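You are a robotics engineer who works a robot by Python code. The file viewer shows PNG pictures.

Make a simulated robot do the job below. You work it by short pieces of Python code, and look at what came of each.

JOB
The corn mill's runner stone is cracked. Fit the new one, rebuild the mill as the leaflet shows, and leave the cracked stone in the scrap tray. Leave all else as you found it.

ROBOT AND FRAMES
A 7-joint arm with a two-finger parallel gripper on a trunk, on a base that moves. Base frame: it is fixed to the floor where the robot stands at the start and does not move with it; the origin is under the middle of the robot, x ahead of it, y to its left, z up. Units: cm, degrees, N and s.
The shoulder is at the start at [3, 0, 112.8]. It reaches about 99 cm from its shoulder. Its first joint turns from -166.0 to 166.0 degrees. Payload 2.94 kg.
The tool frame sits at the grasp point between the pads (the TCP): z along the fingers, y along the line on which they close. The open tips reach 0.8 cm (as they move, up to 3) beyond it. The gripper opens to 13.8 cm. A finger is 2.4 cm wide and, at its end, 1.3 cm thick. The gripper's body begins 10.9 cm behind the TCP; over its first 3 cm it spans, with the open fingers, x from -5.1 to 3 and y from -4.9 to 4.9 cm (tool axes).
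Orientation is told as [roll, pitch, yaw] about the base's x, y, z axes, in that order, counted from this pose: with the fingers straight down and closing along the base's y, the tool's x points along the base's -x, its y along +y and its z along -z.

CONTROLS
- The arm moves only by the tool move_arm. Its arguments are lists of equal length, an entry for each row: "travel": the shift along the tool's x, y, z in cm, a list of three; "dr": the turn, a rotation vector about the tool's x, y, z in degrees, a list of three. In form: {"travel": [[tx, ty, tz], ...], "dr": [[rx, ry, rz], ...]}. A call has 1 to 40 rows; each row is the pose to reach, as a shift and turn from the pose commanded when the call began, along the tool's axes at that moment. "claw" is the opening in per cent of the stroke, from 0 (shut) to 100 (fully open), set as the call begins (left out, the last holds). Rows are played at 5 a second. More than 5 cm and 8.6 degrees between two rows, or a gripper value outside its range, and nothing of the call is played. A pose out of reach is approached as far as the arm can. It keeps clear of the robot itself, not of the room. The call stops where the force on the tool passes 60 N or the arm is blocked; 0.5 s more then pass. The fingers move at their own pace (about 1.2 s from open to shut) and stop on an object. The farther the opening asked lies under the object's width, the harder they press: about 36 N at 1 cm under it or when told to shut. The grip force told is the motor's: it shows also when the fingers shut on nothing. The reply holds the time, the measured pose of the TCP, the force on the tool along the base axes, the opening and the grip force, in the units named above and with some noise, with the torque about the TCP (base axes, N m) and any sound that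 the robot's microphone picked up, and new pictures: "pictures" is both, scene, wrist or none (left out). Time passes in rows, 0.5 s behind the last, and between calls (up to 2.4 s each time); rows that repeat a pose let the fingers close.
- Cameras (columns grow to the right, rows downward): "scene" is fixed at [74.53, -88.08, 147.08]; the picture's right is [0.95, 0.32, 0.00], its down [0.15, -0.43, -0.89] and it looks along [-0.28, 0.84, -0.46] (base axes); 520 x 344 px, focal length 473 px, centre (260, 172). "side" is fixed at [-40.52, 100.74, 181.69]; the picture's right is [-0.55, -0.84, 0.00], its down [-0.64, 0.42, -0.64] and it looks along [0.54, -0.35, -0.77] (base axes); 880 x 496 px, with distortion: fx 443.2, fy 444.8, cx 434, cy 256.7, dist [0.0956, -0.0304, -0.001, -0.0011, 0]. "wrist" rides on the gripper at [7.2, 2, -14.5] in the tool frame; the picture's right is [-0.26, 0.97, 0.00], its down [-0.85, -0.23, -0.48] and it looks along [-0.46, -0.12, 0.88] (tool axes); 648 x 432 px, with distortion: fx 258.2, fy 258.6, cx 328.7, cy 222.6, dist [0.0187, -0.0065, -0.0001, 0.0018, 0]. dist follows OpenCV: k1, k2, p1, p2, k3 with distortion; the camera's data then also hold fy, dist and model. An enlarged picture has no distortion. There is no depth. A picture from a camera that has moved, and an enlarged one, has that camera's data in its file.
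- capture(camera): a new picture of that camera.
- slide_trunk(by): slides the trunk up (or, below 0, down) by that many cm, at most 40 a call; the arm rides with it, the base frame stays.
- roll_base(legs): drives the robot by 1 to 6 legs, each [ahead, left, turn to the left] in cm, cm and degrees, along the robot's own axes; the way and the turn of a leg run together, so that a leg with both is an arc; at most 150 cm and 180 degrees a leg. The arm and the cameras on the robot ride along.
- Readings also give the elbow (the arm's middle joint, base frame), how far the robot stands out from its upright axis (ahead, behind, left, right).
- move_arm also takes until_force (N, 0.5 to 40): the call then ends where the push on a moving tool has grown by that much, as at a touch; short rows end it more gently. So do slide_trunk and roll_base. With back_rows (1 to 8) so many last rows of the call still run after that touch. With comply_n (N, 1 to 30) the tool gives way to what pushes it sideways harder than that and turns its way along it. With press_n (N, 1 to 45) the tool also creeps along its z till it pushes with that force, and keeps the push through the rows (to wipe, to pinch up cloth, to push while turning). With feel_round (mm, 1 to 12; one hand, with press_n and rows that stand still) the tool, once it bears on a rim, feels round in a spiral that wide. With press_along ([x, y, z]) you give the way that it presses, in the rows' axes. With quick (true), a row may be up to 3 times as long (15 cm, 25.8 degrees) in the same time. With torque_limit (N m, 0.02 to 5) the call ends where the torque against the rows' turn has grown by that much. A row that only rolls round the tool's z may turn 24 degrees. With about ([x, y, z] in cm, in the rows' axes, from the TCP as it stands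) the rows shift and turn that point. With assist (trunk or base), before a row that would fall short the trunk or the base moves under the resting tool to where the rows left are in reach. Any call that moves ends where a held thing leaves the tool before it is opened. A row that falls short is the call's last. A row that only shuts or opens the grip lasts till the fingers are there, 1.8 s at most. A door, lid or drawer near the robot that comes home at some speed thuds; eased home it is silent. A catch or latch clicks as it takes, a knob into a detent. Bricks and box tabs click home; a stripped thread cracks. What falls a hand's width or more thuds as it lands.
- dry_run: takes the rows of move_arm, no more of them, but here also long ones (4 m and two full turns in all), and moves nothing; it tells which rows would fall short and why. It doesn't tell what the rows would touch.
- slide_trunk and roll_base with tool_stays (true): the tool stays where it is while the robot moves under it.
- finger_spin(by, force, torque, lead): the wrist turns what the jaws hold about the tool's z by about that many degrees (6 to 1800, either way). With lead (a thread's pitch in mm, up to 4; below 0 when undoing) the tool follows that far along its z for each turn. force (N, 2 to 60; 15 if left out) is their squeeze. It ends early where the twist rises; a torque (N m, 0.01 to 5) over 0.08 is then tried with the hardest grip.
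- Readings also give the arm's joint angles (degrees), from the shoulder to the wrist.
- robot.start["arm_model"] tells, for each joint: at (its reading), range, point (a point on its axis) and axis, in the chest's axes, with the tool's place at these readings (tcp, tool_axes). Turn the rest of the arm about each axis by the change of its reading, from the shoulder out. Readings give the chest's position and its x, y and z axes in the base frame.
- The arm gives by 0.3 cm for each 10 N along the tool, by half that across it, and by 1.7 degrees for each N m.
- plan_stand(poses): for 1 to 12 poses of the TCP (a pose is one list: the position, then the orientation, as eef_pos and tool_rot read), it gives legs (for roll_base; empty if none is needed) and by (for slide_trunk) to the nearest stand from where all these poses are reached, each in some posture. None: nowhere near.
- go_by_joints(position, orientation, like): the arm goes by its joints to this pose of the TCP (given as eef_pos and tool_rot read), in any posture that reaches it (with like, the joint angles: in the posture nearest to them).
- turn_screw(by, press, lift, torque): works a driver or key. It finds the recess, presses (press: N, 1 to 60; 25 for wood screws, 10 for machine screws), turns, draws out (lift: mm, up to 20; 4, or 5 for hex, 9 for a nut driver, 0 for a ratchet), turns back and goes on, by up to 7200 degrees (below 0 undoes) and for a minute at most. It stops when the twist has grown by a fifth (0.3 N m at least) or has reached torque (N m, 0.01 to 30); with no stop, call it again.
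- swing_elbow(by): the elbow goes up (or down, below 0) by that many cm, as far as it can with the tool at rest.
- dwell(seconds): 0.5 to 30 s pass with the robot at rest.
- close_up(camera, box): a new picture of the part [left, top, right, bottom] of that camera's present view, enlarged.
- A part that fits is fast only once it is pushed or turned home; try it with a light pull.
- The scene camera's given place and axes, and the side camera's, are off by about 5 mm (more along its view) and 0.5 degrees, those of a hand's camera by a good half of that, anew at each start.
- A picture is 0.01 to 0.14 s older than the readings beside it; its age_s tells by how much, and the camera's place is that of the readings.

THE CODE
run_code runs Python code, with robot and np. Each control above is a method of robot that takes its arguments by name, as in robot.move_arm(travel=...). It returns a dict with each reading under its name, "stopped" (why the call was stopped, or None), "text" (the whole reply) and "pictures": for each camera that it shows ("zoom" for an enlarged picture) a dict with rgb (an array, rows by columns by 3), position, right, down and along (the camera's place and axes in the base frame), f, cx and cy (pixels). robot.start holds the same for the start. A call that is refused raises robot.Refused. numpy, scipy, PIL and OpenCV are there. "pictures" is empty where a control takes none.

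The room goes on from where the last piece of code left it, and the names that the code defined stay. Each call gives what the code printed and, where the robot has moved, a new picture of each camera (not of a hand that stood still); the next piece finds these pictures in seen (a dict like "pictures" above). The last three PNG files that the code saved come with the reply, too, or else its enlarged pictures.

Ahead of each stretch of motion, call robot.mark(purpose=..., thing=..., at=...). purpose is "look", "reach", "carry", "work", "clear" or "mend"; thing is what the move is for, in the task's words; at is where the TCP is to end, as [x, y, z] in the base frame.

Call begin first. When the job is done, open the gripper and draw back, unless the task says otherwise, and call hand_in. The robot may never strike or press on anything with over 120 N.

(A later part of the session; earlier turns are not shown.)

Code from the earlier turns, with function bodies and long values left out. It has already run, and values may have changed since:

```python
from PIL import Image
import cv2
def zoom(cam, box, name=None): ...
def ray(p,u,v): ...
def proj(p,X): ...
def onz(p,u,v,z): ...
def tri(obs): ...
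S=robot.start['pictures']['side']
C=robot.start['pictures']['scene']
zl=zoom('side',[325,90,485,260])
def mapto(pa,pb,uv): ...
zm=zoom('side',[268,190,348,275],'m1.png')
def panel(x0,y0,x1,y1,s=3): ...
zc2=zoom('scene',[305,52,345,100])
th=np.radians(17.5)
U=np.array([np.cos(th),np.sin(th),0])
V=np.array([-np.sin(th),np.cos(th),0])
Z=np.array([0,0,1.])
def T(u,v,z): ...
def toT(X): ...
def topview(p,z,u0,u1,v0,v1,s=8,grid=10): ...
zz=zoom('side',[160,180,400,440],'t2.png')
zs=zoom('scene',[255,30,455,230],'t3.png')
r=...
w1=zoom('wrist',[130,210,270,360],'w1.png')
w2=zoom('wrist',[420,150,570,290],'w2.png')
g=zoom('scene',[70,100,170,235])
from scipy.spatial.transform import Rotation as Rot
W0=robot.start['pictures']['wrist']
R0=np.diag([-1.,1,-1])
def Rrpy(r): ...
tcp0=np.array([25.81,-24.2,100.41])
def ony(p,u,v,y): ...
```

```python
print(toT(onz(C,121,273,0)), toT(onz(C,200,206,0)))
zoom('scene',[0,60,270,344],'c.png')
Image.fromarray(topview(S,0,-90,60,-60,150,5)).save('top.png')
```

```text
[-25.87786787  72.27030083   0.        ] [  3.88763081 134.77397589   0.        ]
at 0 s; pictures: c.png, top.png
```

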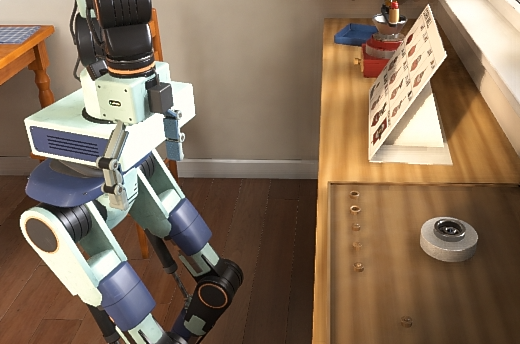

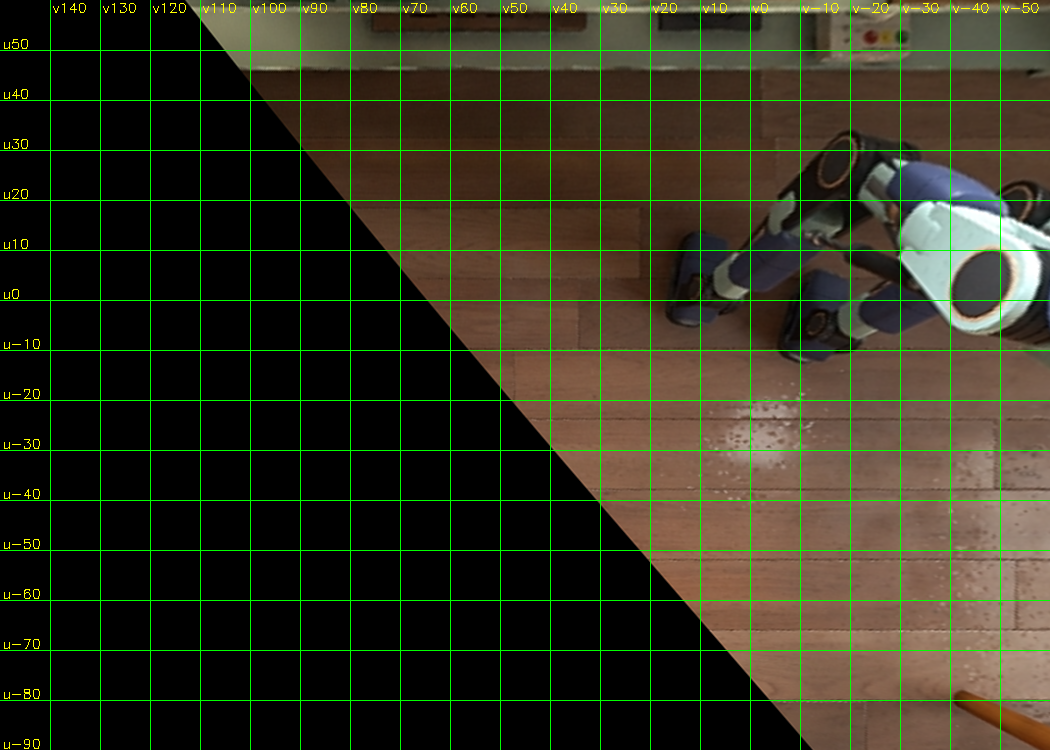

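```python
o,d=ray(C,129,70);t=(72-o@V)/(d@V);print(toT(o+d*t))
z=zoom('scene',[60,50,170,130]);a=cv2.resize(z['rgb'],None,fx=1.6,fy=1.6)
z=zoom('scene',[60,190,170,344]);b=cv2.resize(z['rgb'],None,fx=1.6,fy=1.6)
Image.fromarray(np.vstack([a,b])).save('c.png')

def camR(p): 
    M=np.stack([p['right'],p['down'],p['along']],1);u,s,vt=np.linalg.svd(M);return u@vt
Rct=R0.T@camR(W0)
ct=R0.T@(W0['position']-tcp0)
LOG=[]
def pose_of(p):
    R=camR(p)@Rct.T;return np.array(p['position'])-R@ct,R
def pose():
    return pose_of(robot.capture(camera='wrist')['pictures']['wrist'])
def rpy(R): return Rot.from_matrix(R@R0.T).as_euler('xyz',degrees=True)
def Ry(yawT): return Rrpy([0,0,17.5+yawT])
def rep(r,tag=''):
    P,R=pose();LOG.append((r,P,R))
    e=rpy(R);e[2]-=17.5
    F=np.array(r['wrist_force']);M=np.array(r['wrist_torque'])
    print(tag,'t',r['t'],'T',toT(P).round(2),'rot',e.round(2),'rd',(toT(np.array(r['eef_pos']))-toT(P)).round(2),'F',toT(F).round(1),'M',toT(M).round(2),'w',r['gripper_width'],'g',r['gripper_force'],'stop',r['stopped'])
    for l in r['text'].split('\n'):
        if not any(l.startswith(k) for k in ['t:','eef_pos','tool_rot','wrist_','gripper_','joint a','elbow','trunk tr','robot x','stands','chest']): print('   |',l)
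    return r
print(ct,Rct)
```

```text
[-9.34004341 72.         98.99135015]
[  7.16   1.8  -14.59] [[-2.61591400e-01 -8.49006212e-01 -4.59084297e-01]
 [ 9.65178644e-01 -2.29930792e-01 -1.24747812e-01]
 [ 3.54051805e-04 -4.75731314e-01  8.79590582e-01]]
at 0 s; pictures: c.png
```

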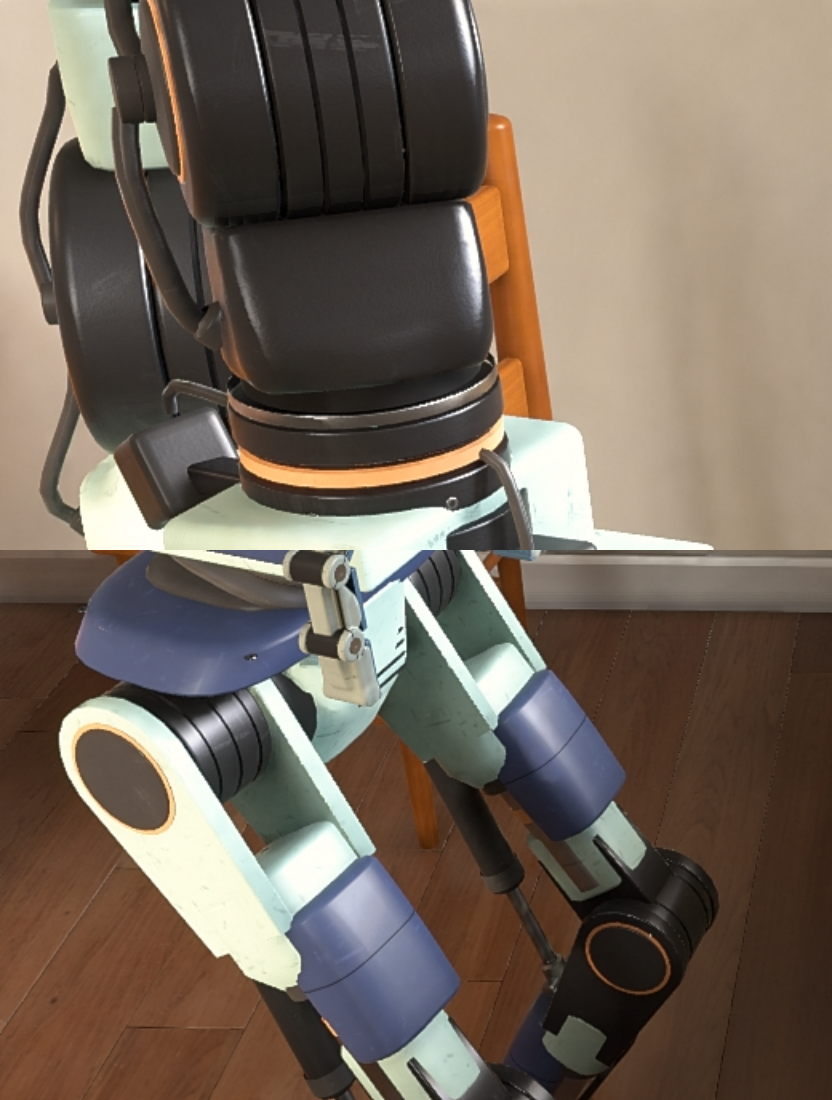

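```python
def leg_to(u,v,headT,cur):
    x,y,h=cur;tg=T(u,v,0)[:2]-np.array([x,y]);dh=17.5+headT-h
    a=np.radians(h+dh/2);s=np.sinc(np.radians(dh/2)/np.pi)
    Rm=np.array([[np.cos(a),np.sin(a)],[-np.sin(a),np.cos(a)]])
    l=Rm@tg/s;return [float(l[0]),float(l[1]),float(dh)]
def mark(p,thing,u,v,z): robot.mark(purpose=p,thing=thing,at=[round(float(a),1) for a in T(u,v,z)])
leg=leg_to(7.5,58,-0.3,[0,0,0]);print(leg)
mark('reach','the black cap of the corn mill',33.2,33.7,100.4)
r=rep(robot.roll_base(legs=[leg]));print(r['text'])
```

```text
[-1.5693897061267215, 58.68209846244665, 17.2]
 t 5.7 T [ 33.04  34.   100.29] rot [ 0.05 -0.05 -0.17] rd [ 0.21 -0.11  0.13] F [ 0.3 -0.3 -0.1] M [ 0.02 -0.02  0.01] w 13.82 g 0.1 stop None
t: 5.7
eef_pos: [21.52, 42.32, 100.42]
tool_rot: [0.0, -0.1, 17.3]
wrist_force: [0.4, -0.2, -0.1]
wrist_torque: [0.02, -0.01, 0.01]
gripper_width: 13.82
gripper_force: 0.1
joint angles: [58.5, 2.6, 12.1, 129.7, -0.8, 47.7, -45.9]
elbow: [-3.15, 55.63, 148.43]
trunk travel left (down, up): [-34.8, 10.5]
robot x, y, heading: [-10.05, 57.78, 17.5]
stands out: [31.1, 28.3, 28.3, 33.5]
chest position: [-10.33, 57.58, 112.85]
chest axes: [[0.9544, 0.2985, 0.0001], [-0.2985, 0.9544, 0.0003], [0.0, -0.0004, 1.0]]
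at 6 s; pictures: scene, wrist, side
```

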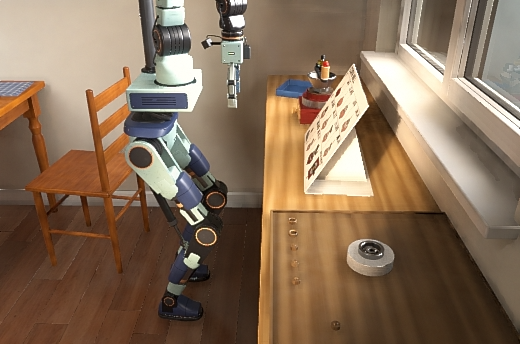

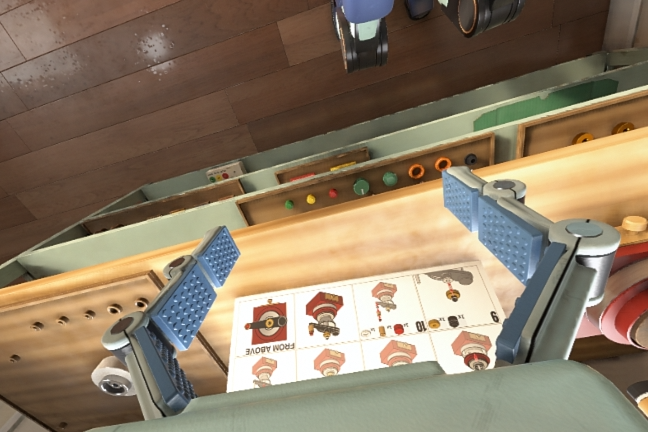

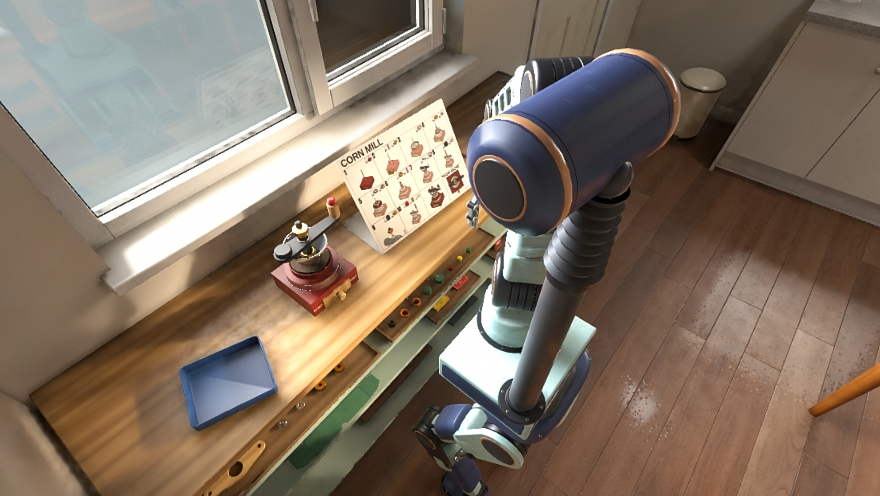

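```python
def zr(cam,box,name,s=1.6,rot=False):
    z=zoom(cam,box);im=cv2.resize(z['rgb'],None,fx=s,fy=s,interpolation=cv2.INTER_CUBIC)
    if rot: im=im[::-1,::-1]
    Image.fromarray(im).save(name);return z
zr('wrist',[410,258,505,322],'a.png',rot=True)
zr('wrist',[235,285,365,350],'b.png',rot=True)
zst1=zr('wrist',[70,345,160,405],'c.png')
```

```text
at 6 s; pictures: a.png, b.png, c.png
```

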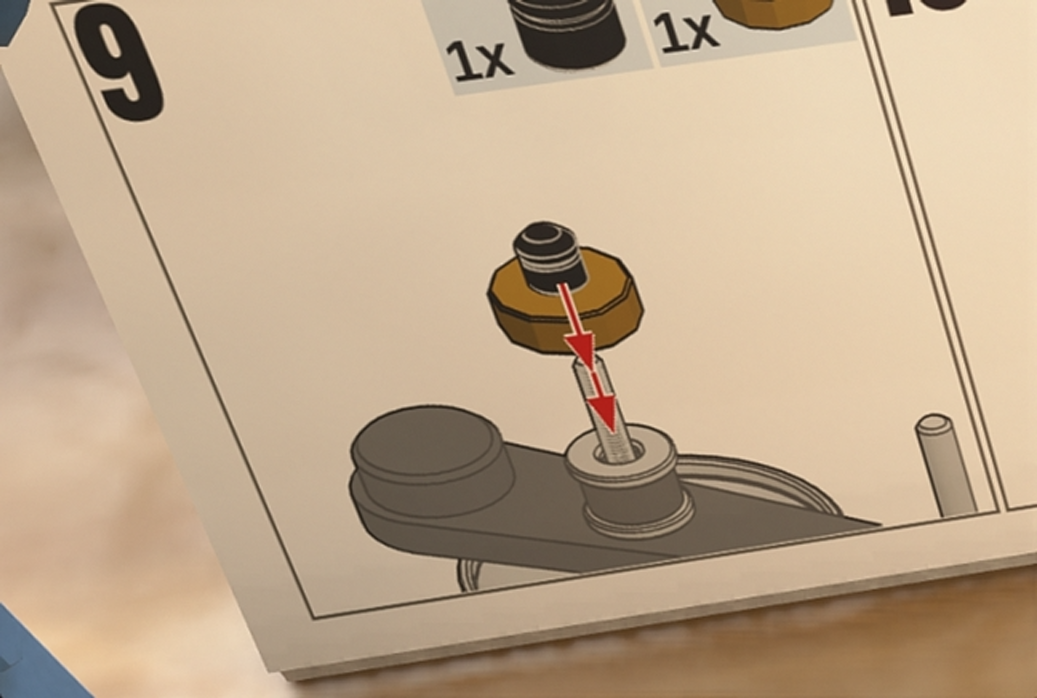

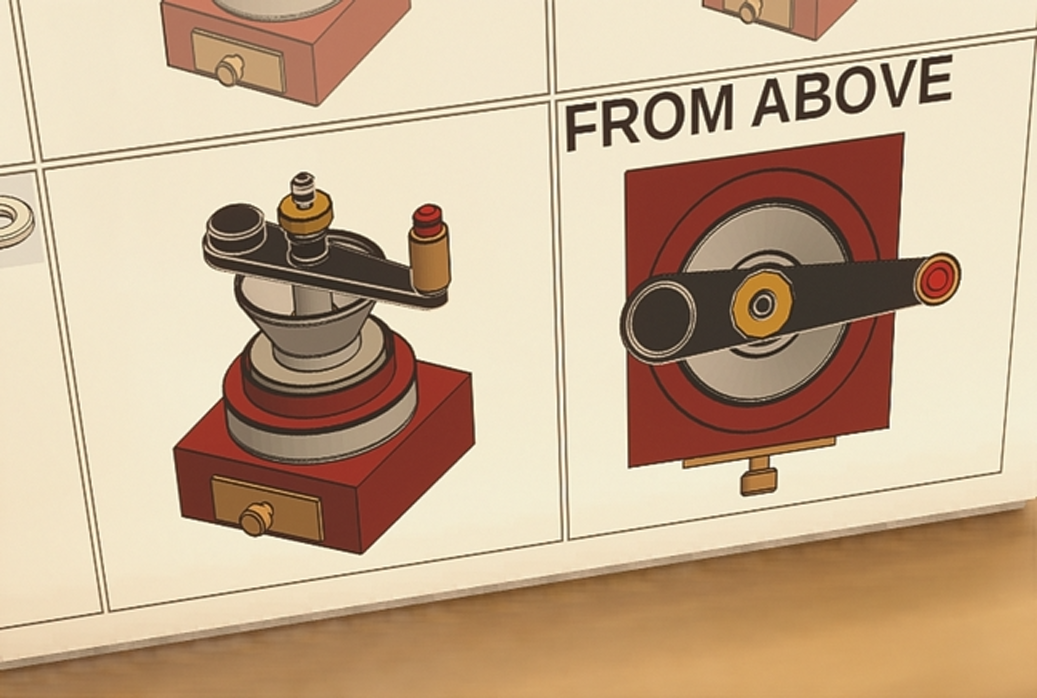

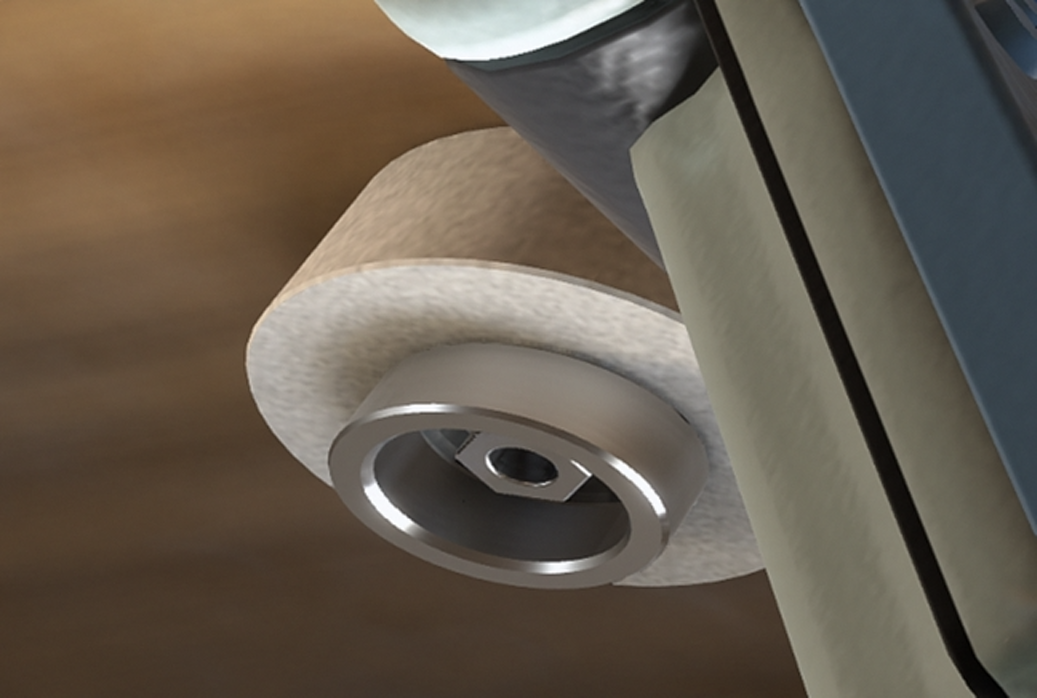

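```python
from scipy.spatial.transform import Slerp
def path_rows(wps,Rend=None,vmax=4.4,acc=1.3,rad=4.0,rot_span=(0,1),start=None,maxrot=8.0):
    P,R=start if start is not None else pose()
    pts=[P]+[T(*w) for w in wps]
    dense=[pts[0]]
    for i in range(1,len(pts)-1):
        a,b,c=pts[i-1],pts[i],pts[i+1]
        la,lc=np.linalg.norm(a-b),np.linalg.norm(c-b)
        rr=rad[i-1] if hasattr(rad,'__len__') else rad
        ra=min(rr,la*(0.9 if i==1 else 0.5));rc=min(rr,lc*(0.9 if i==len(pts)-2 else 0.5))
        p0=b+(a-b)/la*ra;p2=b+(c-b)/lc*rc
        for t in np.linspace(0,1,15): dense.append((1-t)**2*p0+2*t*(1-t)*b+t*t*p2)
    dense.append(pts[-1]);dense=np.array(dense)
    s=np.r_[0,np.cumsum(np.linalg.norm(np.diff(dense,axis=0),axis=1)+1e-9)];Lp=s[-1]
    rv=np.zeros(3) if Rend is None else Rot.from_matrix(R.T@Rend).as_rotvec(degrees=True)
    for n in range(1,200):
        k=np.arange(n);w=np.minimum(np.minimum(k+1,n-k)*acc,vmax)
        if w.sum()<Lp: continue
        f=np.cumsum(w)/w.sum()
        g=np.clip((f-rot_span[0])/(rot_span[1]-rot_span[0]),0,1)
        if np.diff(np.r_[0,g]).max()*np.linalg.norm(rv)<=maxrot: break
    Q=np.stack([np.interp(f*Lp,s,dense[:,j]) for j in range(3)],1)
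    return ((Q-P)@R).round(3).tolist(),(g[:,None]*rv).round(3).tolist()
def go(wps,yaw=None,w=None,R=None,dry=False,extra={},**k):
    if not hasattr(wps[0],'__len__'): wps=[wps]
    tr,dr=path_rows(wps,R if R is not None else (Ry(yaw) if yaw is not None else None),**k)
    if dry:
        print(len(tr),robot.dry_run(travel=tr,dr=dr)['text']);return
    kw=dict(extra)
    if w is not None: kw['claw']=float(np.clip(w/13.82*100,0,100))
    return rep(robot.move_arm(travel=tr,dr=dr,**kw),'go%d'%len(tr))
def look(cam,X,size_cm,name=None,s=1.6):
    p=robot.capture(camera=cam)['pictures'][cam]
    X=T(*X);uv=proj(p,X)[0];d=(X-p['position'])@p['along'];h=size_cm/2*p['f']/d
    Hh,Ww=p['rgb'].shape[:2];asp=Ww/Hh
    box=[max(0,uv[0]-h*asp),max(0,uv[1]-h),min(Ww,uv[0]+h*asp),min(Hh,uv[1]+h)]
    z=dict(zoom(cam,[int(round(b)) for b in box]))
    if s!=1:
        z['rgb']=cv2.resize(z['rgb'],None,fx=s,fy=s,interpolation=cv2.INTER_CUBIC)
        z['f']*=s;z['cx']=(z['cx']+.5)*s-.5;z['cy']=(z['cy']+.5)*s-.5
        if 'fy' in z: z['fy']*=s
    if name: Image.fromarray(z['rgb']).save(name)
    return z
go([(64.3,71,114)],0,dry=True)
mark('reach','the black cap of the corn mill',64.3,71,107)
r=go([(56,62,112)],0,w=4.0)
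A1=look('wrist',(64.3,71,100),16,'a.png',2)
```

```text
14 every row is in reach
go12 t 8.5 T [ 56.31  62.24 111.81] rot [-0.2  -0.    0.29] rd [ 0.01 -0.16  0.09] F [-0.5 -0.6 -0.8] M [-0.01 -0.03  0.01] w 3.99 g 0.2 stop None
   | joints allow a turn about the tool's z of: [160.0, -230.0]
at 8 s; pictures: scene, wrist, side, a.png
```

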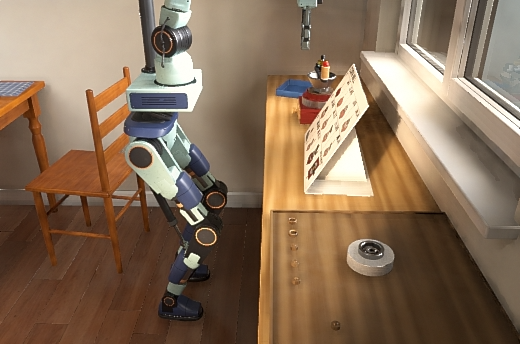

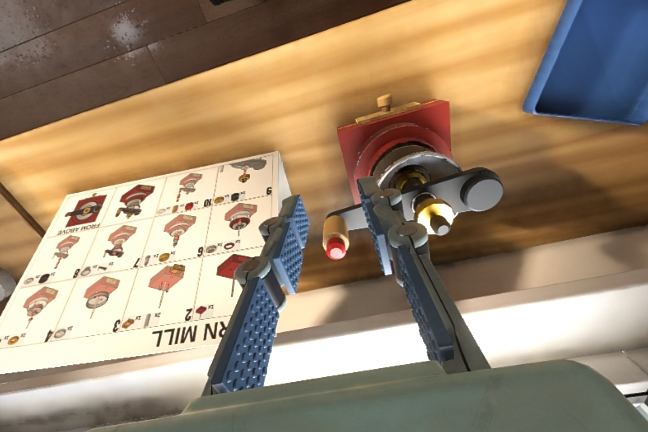

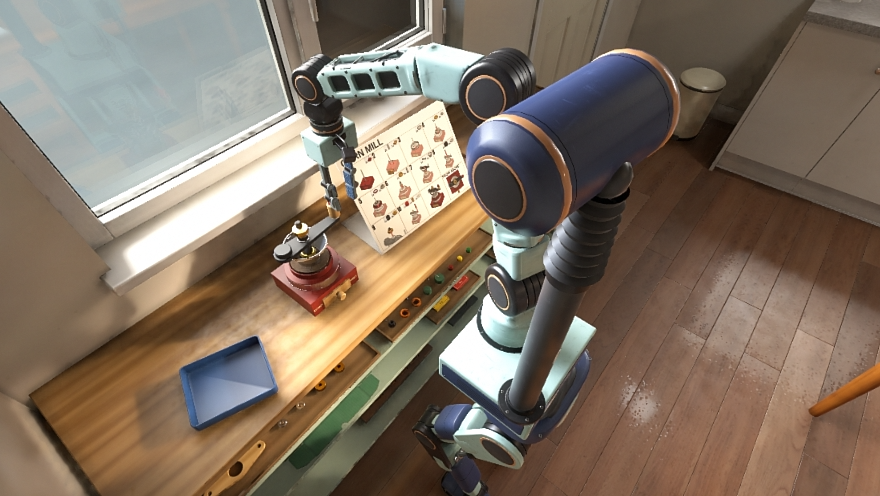

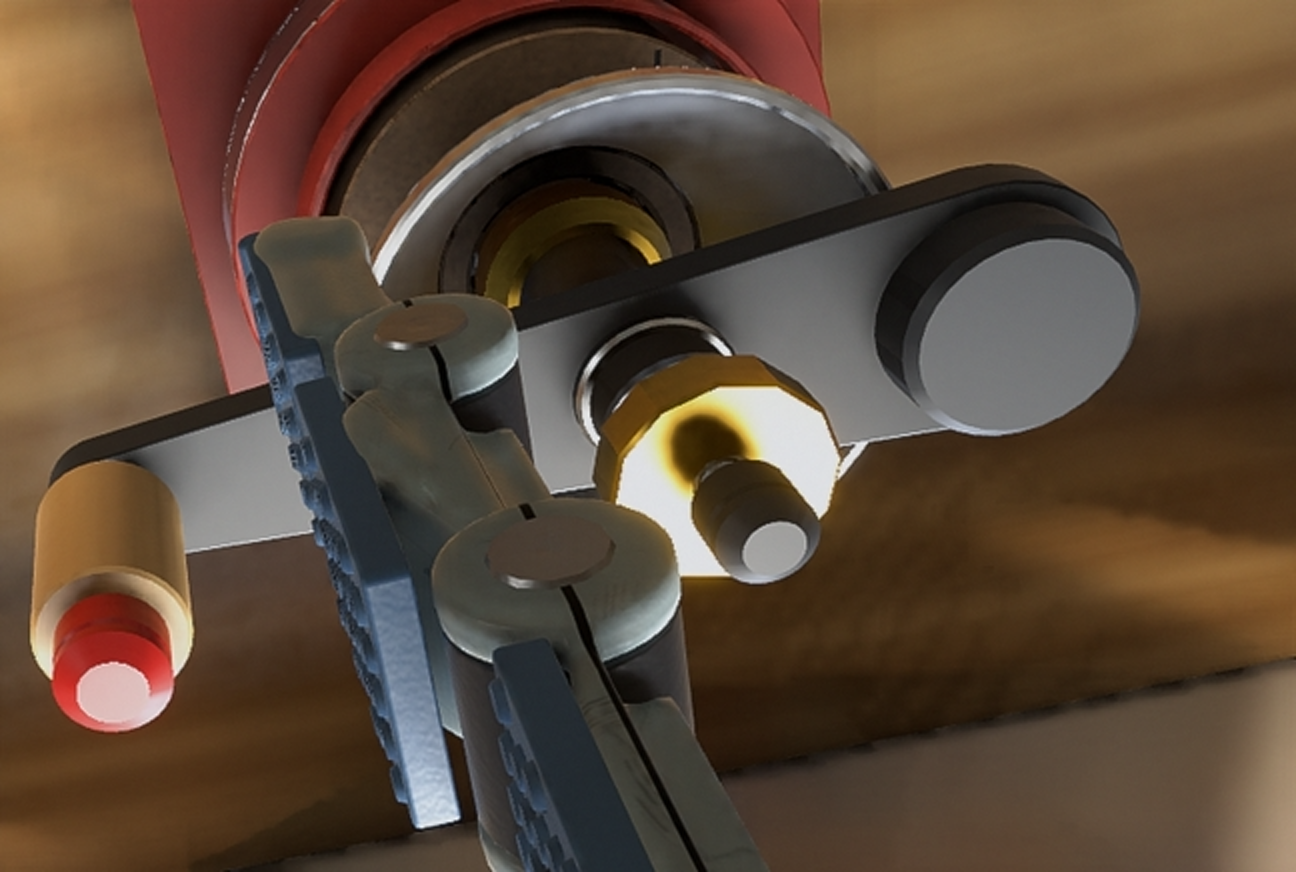

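```python
for o in ([(A1,773,546),(zm,381,189)],[(A1,773,546),(zc2,615/2.5,55/2.5)],[(A1,113,691),(zm,573,52)],[(A1,113,691),(zc2,667/2.5,178/2.5)]):
    X,e=tri(o);print(toT(X).round(2),e)
P,R=pose();pt=toT(P)
F1=look('wrist',pt+[0,0,-1],5,'a.png',2)
F1s=look('side',pt+[0,0,-1],16,'b.png',1.5)
F1c=look('scene',pt+[3,0,-4],18,'c.png',2.5)
```

```text
[ 63.64  71.23 105.27] [0.04, 0.04]
[ 64.29  71.41 104.97] [0.41, 0.41]
[ 63.48  60.91 105.51] [0.01, 0.01]
[ 64.28  60.82 105.05] [0.4, 0.4]
at 8 s; pictures: a.png, b.png, c.png
```

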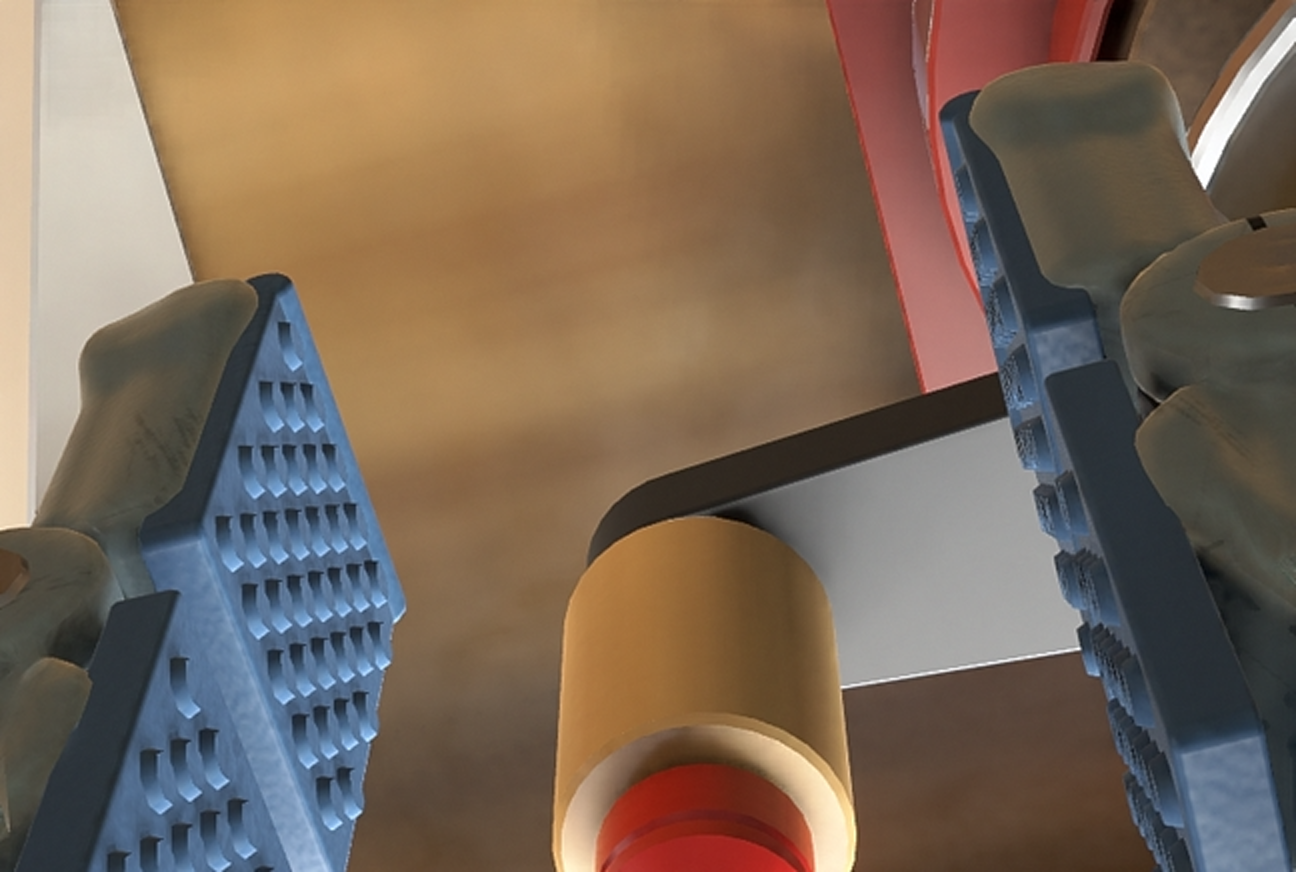

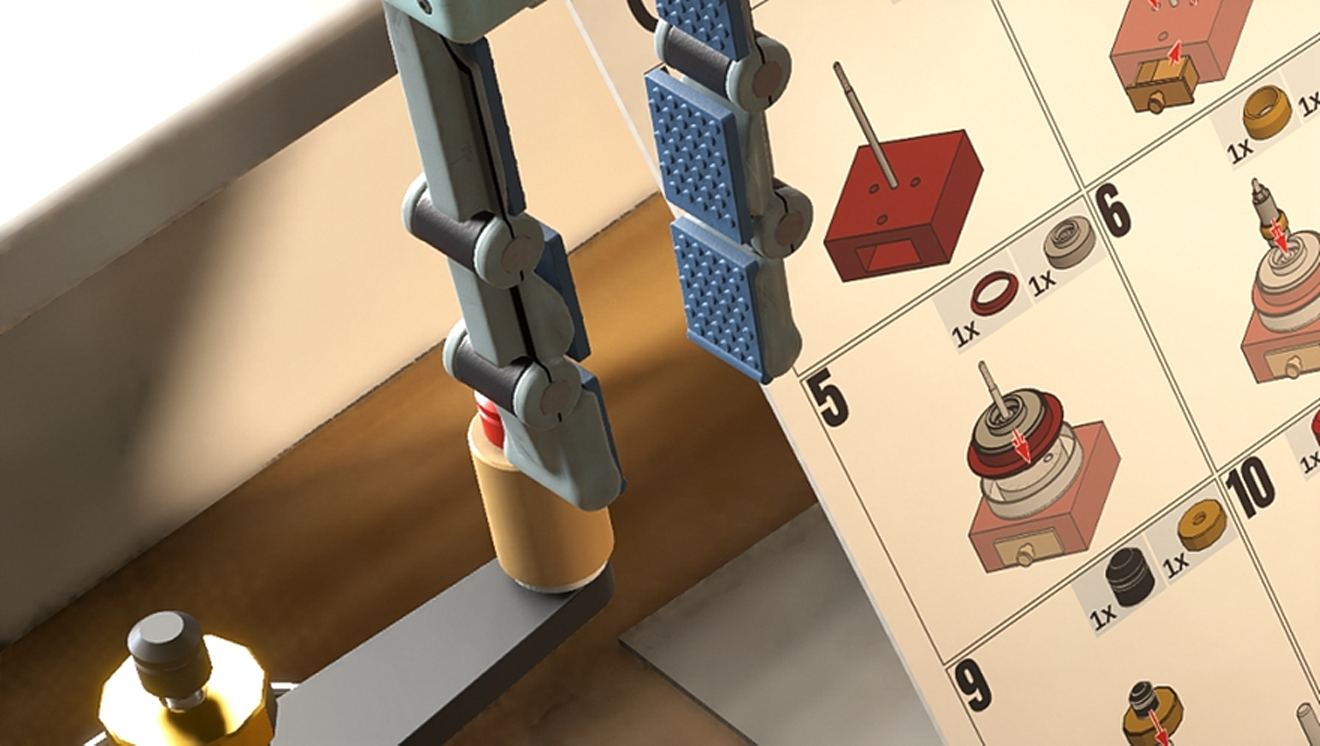

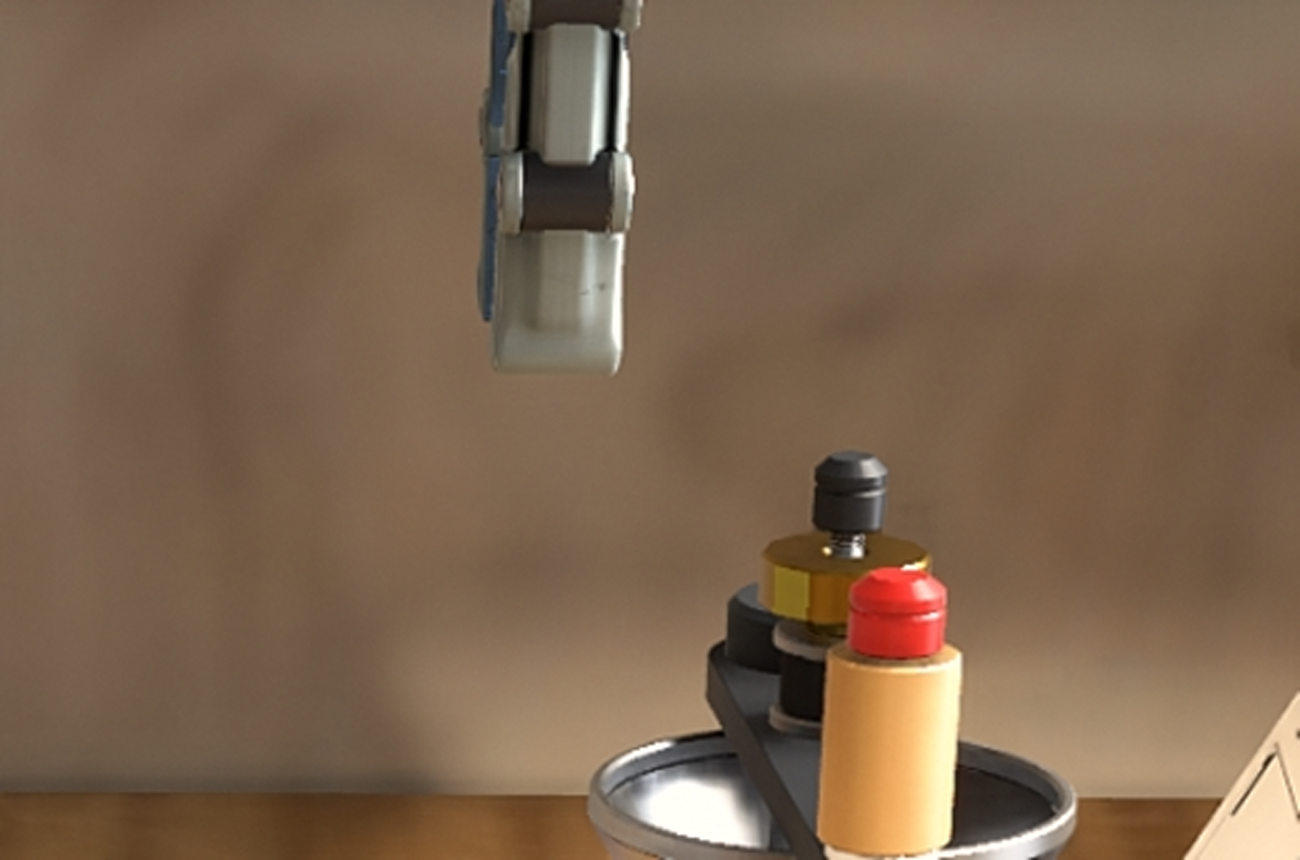

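```python
def onv(p,u,v,vv):
    o,d=ray(p,u,v);return toT(o+d*(vv-o@V)/(d@V))
def onu(p,u,v,uu):
    o,d=ray(p,u,v);return toT(o+d*(uu-o@U)/(d@U))
def tool_ray(p,u,v):
    P,R=pose_of(p);o,d=ray(p,u,v);return R.T@(o-P),R.T@d
def tool_on(p,u,v,ax,val):
    o,d=tool_ray(p,u,v);return o+d*(val-o[ax])/d[ax]
print('scene tip',onv(F1c,556,374,59.2),'cap',onv(F1c,852,455,71.2))
for zt in (108.9,109.3): print('side',toT(onz(F1s,688,338,zt)),toT(onz(F1s,765,384,zt)))
print('side cap',toT(onz(F1s,159,627,105.2)))
for zt in (2.0,2.4,2.8):
    print(zt,[tool_on(F1,u,v,2,zt).round(2) for u,v in [(287,277),(406,610),(940,108)]])
print(toT(tri([(F1,287,277),(F1s,765,384)])[0]),toT(tri([(F1,406,610),(F1s,688,338)])[0]))
```

```text
scene tip [ 57.03017467  59.2        109.76233676] cap [ 64.56130847  71.2        105.30557214]
side [ 58.35154646  59.76675093 108.9       ] [ 55.95502328  59.72636641 108.9       ]
side [ 57.98499581  60.03324519 109.3       ] [ 55.60164215  59.99308259 109.3       ]
side cap [ 63.92832229  71.21499862 105.2       ]
2.0 [array([ 1.13, -1.91,  2.  ]), array([-1.22, -1.9 ,  2.  ]), array([1.14, 2.07, 2.  ])]
2.4 [array([ 0.99, -2.  ,  2.4 ]), array([-1.42, -1.98,  2.4 ]), array([1.  , 2.07, 2.4 ])]
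2.8 [array([ 0.84, -2.09,  2.8 ]), array([-1.62, -2.07,  2.8 ]), array([0.85, 2.08, 2.8 ])]
[ 55.202927    60.30112761 109.75585258] [ 57.56347105  60.33711182 109.75780821]
at 8 s; pictures: none, as the robot has not moved
```

```python
r=go([(62.5,69.8,111),(63.75,71.2,108.8)],0)
A2=look('wrist',(63.75,71.2,105),6,'a.png',2)
A2s=look('side',(63.75,71.2,105),14,'b.png',1.5)
A2c=look('scene',(64.4,71.2,103),14,'c.png',2.5)
```

```text
go6 t 10.1 T [ 63.41  71.04 109.11] rot [ 0.18  0.16 -0.42] rd [ 0.16 -0.06  0.07] F [ 0.3 -0.5 -0.1] M [0.   0.   0.02] w 3.99 g 0.1 stop None
   | joints allow a turn about the tool's z of: [160.0, -220.0]
at 10 s; pictures: scene, wrist, side, a.png, b.png, c.png
```

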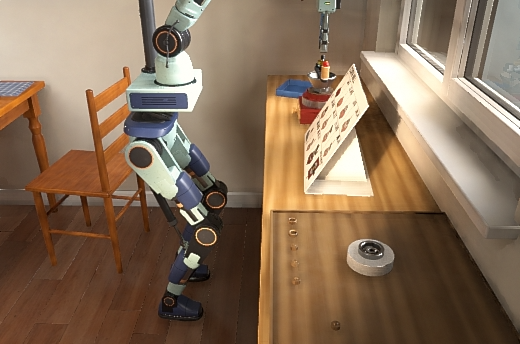

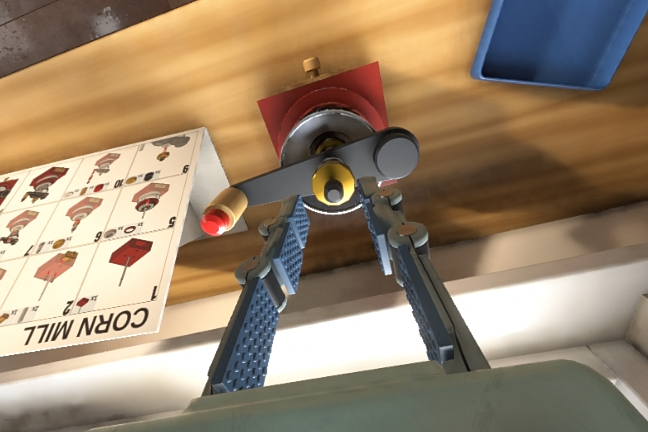

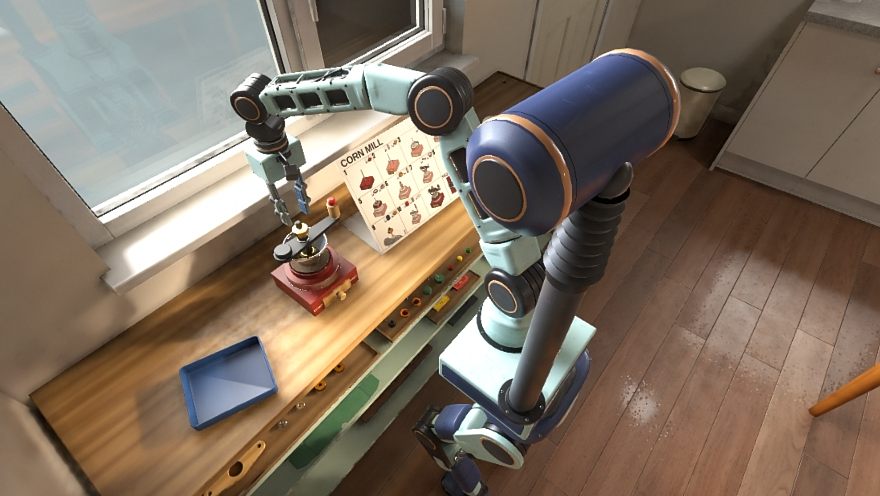

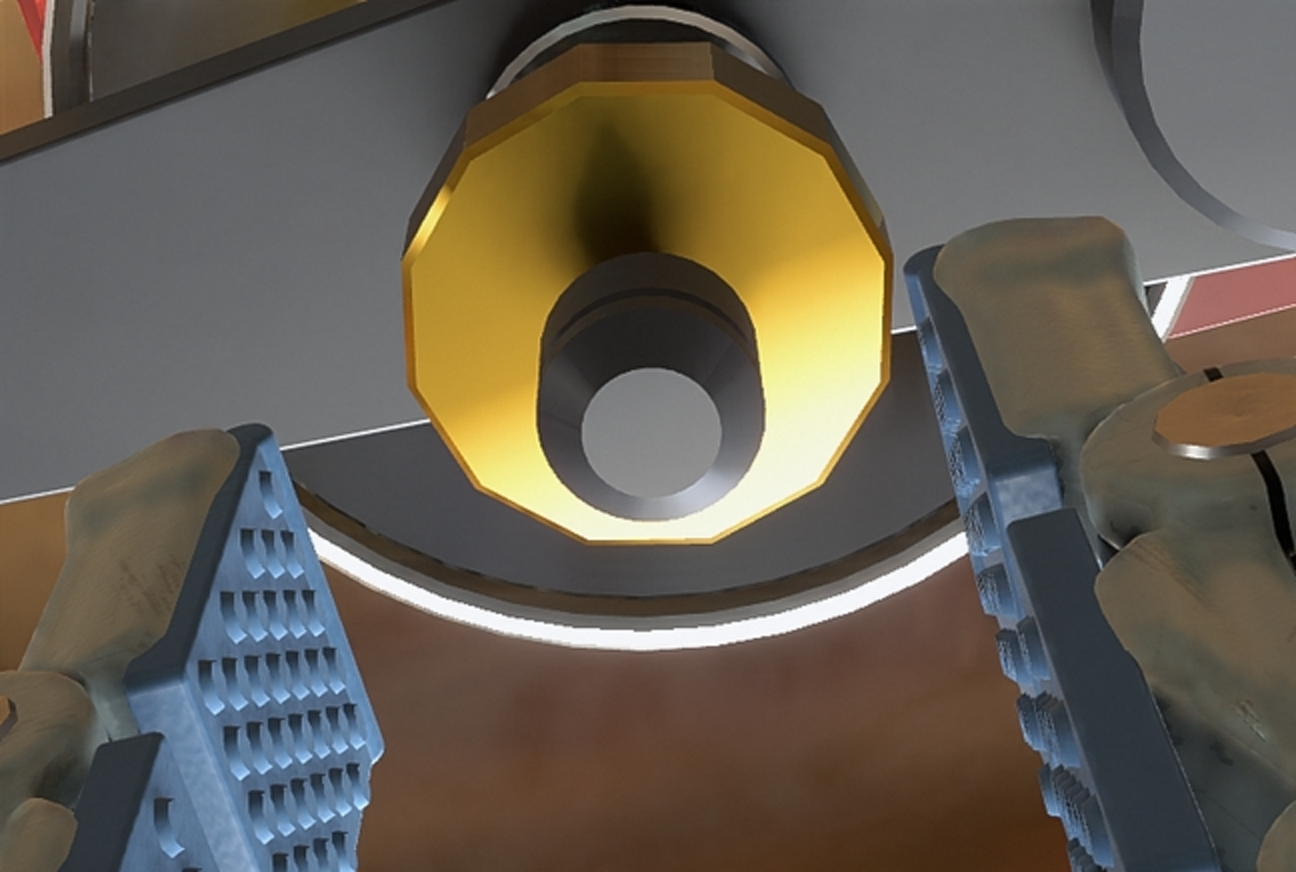

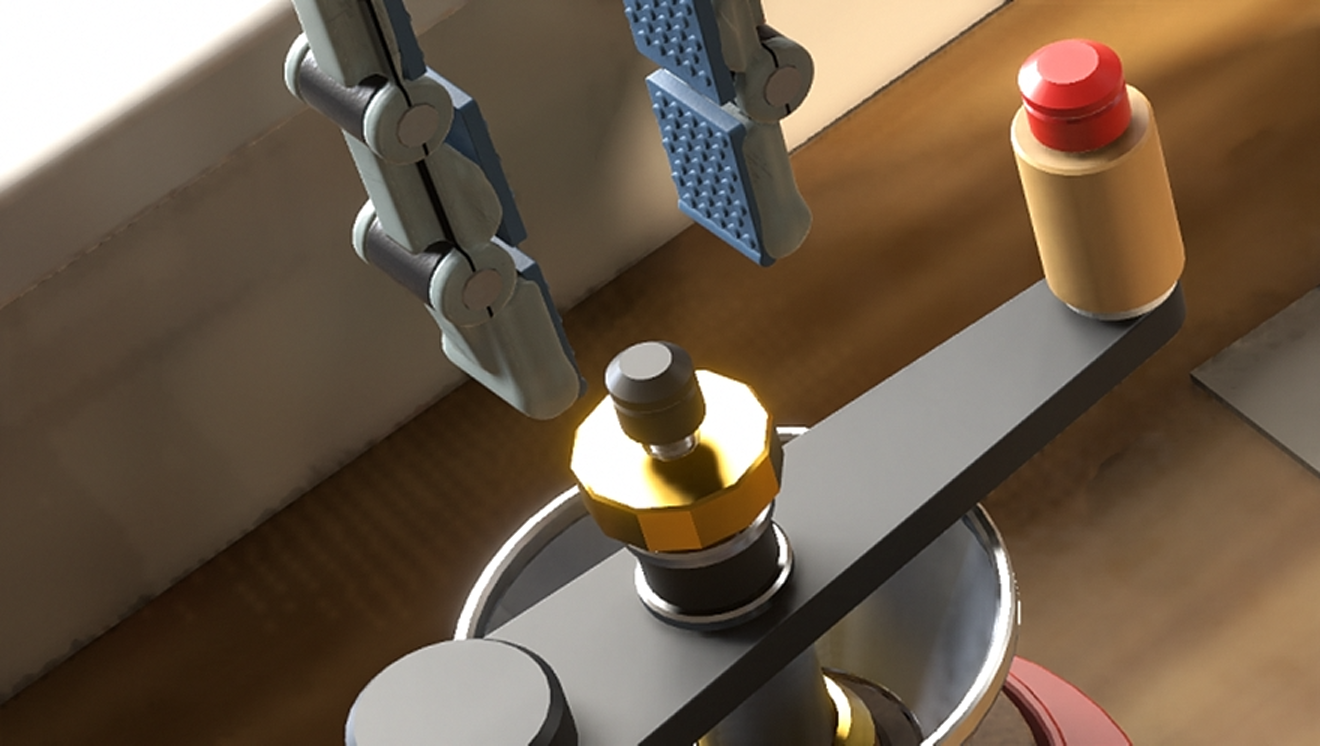

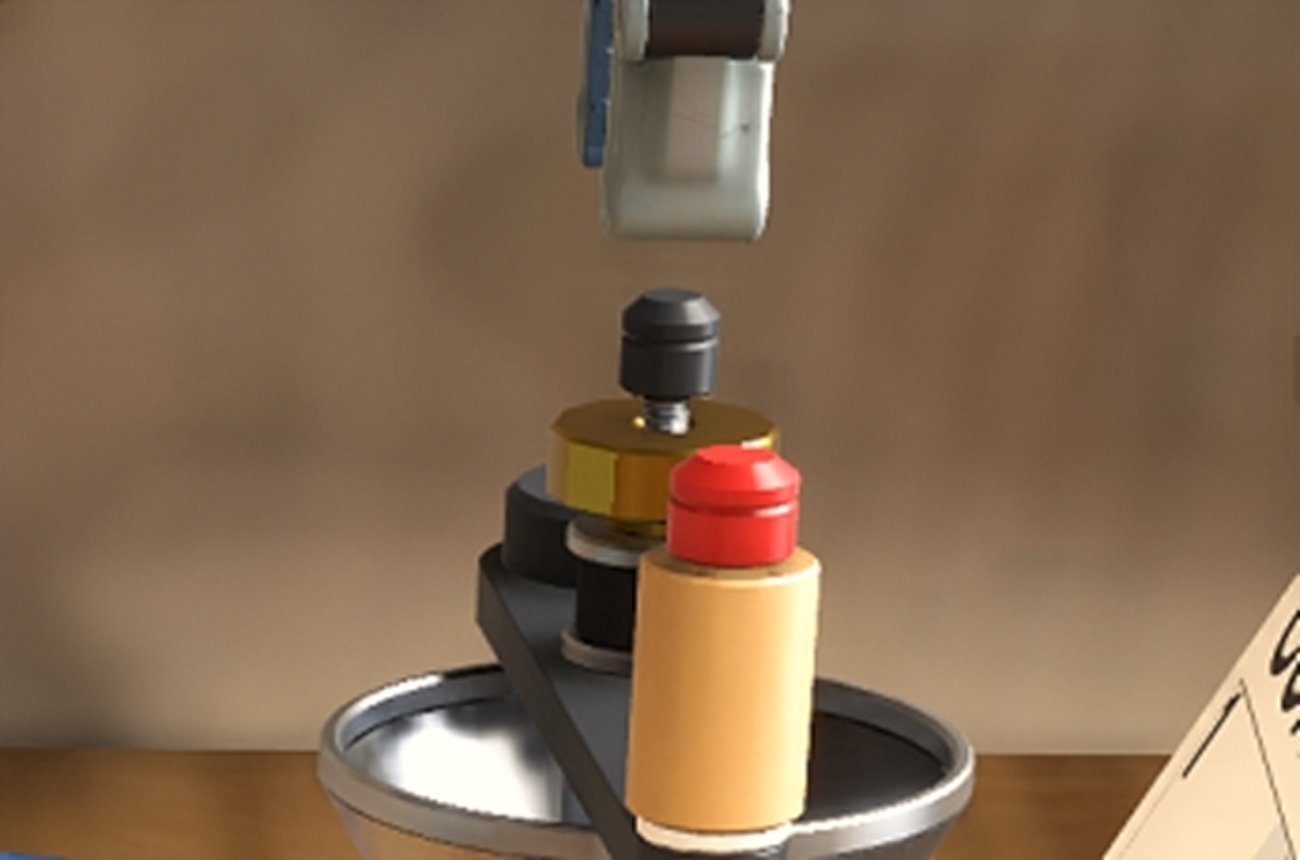

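```python
X,e=tri([(A1,773,546),(A2,651.5,432)]);print(toT(X),e)
X,e=tri([(A2s,645,361),(A2,651.5,432)]);print(toT(X),e)
X,e=tri([(A2s,645,361),(A2,651.5,432),(A1,773,546)]);print(toT(X),e)
print('scene tip',onv(A2c,684,240,68.0),'cap',onv(A2c,672,294,71.2))
print(toT(tri([(A2,268,427),(A2s,767,266)])[0]),toT(tri([(A2,384,749),(A2s,680,206)])[0]))
print(toT(pose_of(A2)[0]),toT(pose()[0]),toT(pose_of(seen['wrist'])[0]))
def circ(p,c,r,z,col=(0,255,0),im=None,n=90,ph=0):
    a=np.radians(ph)+np.linspace(0,2*np.pi,n+1)
    Pn=np.array([T(c[0]+r*np.cos(t),c[1]+r*np.sin(t),z) for t in a])
    uv=proj(p,Pn)
    cv2.polylines(im,[np.round(uv*16).astype(np.int32)],False,col,1,cv2.LINE_AA,4)
def overlay(p,c,items,name):
    im=p['rgb'].copy()
    for it in items: circ(p,c,it[0],it[1],im=im,n=it[2] if len(it)>2 else 90,ph=it[3] if len(it)>3 else 0)
    Image.fromarray(im).save(name)
for nm,u,v,rr in [('cap bot front',666,401,.8),('nut top front',664,453,1.95),('nut bot front',655,521,1.95),('hole',666,424,0),('w2 left top',565,533,0),('w1 left top',561,636,0),('w1 left bot',561,652,0),('hop left top',319,752,0),('hop right top',974,762,0)]:
    print(nm,onv(A2c,u,v,71.2-rr).round(2))
```

```text
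[ 63.67651714  71.23719583 105.16930892] [0.02, 0.02]
[ 63.59670526  71.2845978  105.47306576] [0.04, 0.04]
[ 63.64825081  71.23822215 105.31872694] [0.09, 0.01, 0.08]
scene tip [ 64.34586772  68.         106.92103564] cap [ 64.56482649  71.2        105.29586382]
[ 62.24417174  69.13511874 107.1235493 ] [ 64.46906862  69.21720438 107.34923457]
[ 63.40830912  71.04494905 109.11423434] [ 63.40830912  71.04494905 109.11423434] [ 63.40830912  71.04494905 109.11423434]
cap bot front [ 64.48  70.4  103.72]
nut top front [ 64.37  69.25 103.15]
nut bot front [ 64.29  69.25 102.02]
hole [ 64.6   71.2  103.14]
w2 left top [ 63.02  71.2  101.31]
w1 left top [63.06 71.2  99.57]
w1 left bot [63.07 71.2  99.3 ]
hop left top [59.1  71.2  97.57]
hop right top [70.12 71.2  97.46]
at 10 s; pictures: none, as the robot has not moved
```

```python
CMD=[T(63.44,70.98,109.05),Rrpy([0.2,0.05,17.5-0.35])]
def play(tr,dr,w=None,tag='',**kw):
    global CMD
    if w is not None: kw['claw']=float(np.clip(w/13.82*100,0,100))
    r=robot.move_arm(travel=tr,dr=dr,**kw)
    rep(r,tag)
    if r['stopped'] or any(k in kw for k in ('press_n','comply_n')):
        P,R=pose()
        CMD=[P,R if (np.abs(dr).max()>0.3 or 'comply_n' in kw) else CMD[1]]
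    else:
        CMD=[CMD[0]+CMD[1]@np.array(tr[-1]),CMD[1]@Rot.from_rotvec(dr[-1],degrees=True).as_matrix()]
        print('   err',toT(pose()[0]-CMD[0]).round(2),Rot.from_matrix(pose()[1]@CMD[1].T).as_rotvec(degrees=True).round(2))
    return r
def go(wps,yaw=None,w=None,R=None,dry=False,extra={},hold=0,**k):
    if not hasattr(wps[0],'__len__'): wps=[wps]
    tr,dr=path_rows(wps,R if R is not None else (Ry(yaw) if yaw is not None else None),start=CMD,**k)
    tr+= [tr[-1]]*hold;dr+=[dr[-1]]*hold
    if dry:
        print(len(tr),robot.dry_run(travel=tr,dr=dr)['text']);return
    return play(tr,dr,w,'go%d'%len(tr),**extra)
def grip(w,n=1): return play([[0,0,0]]*n,[[0,0,0]]*n,w,'grip')
AX=np.array([63.67,71.24])
mark('reach','the black cap of the corn mill',*AX,106)
r=go([(*AX,108),(*AX,106.0)],0,w=2.8,acc=0.5,extra=dict(until_force=6))
A3=look('wrist',(*AX,105),6,'a.png',2)
A3c=look('scene',(64.4,71.2,103),14,'c.png',2.5)
```

```text
go5 t 11.8 T [ 63.75  71.19 105.9 ] rot [0.2  0.16 0.09] rd [ 0.13 -0.16 -0.  ] F [ 0.1  0.3 -0.3] M [-0.03 -0.    0.02] w 2.8 g 0.0 stop None
   | joints allow a turn about the tool's z of: [160.0, -220.0]
   err [ 0.08 -0.05 -0.1 ] [0.14 0.21 0.09]
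at 12 s; pictures: scene, wrist, side, a.png, c.png
```

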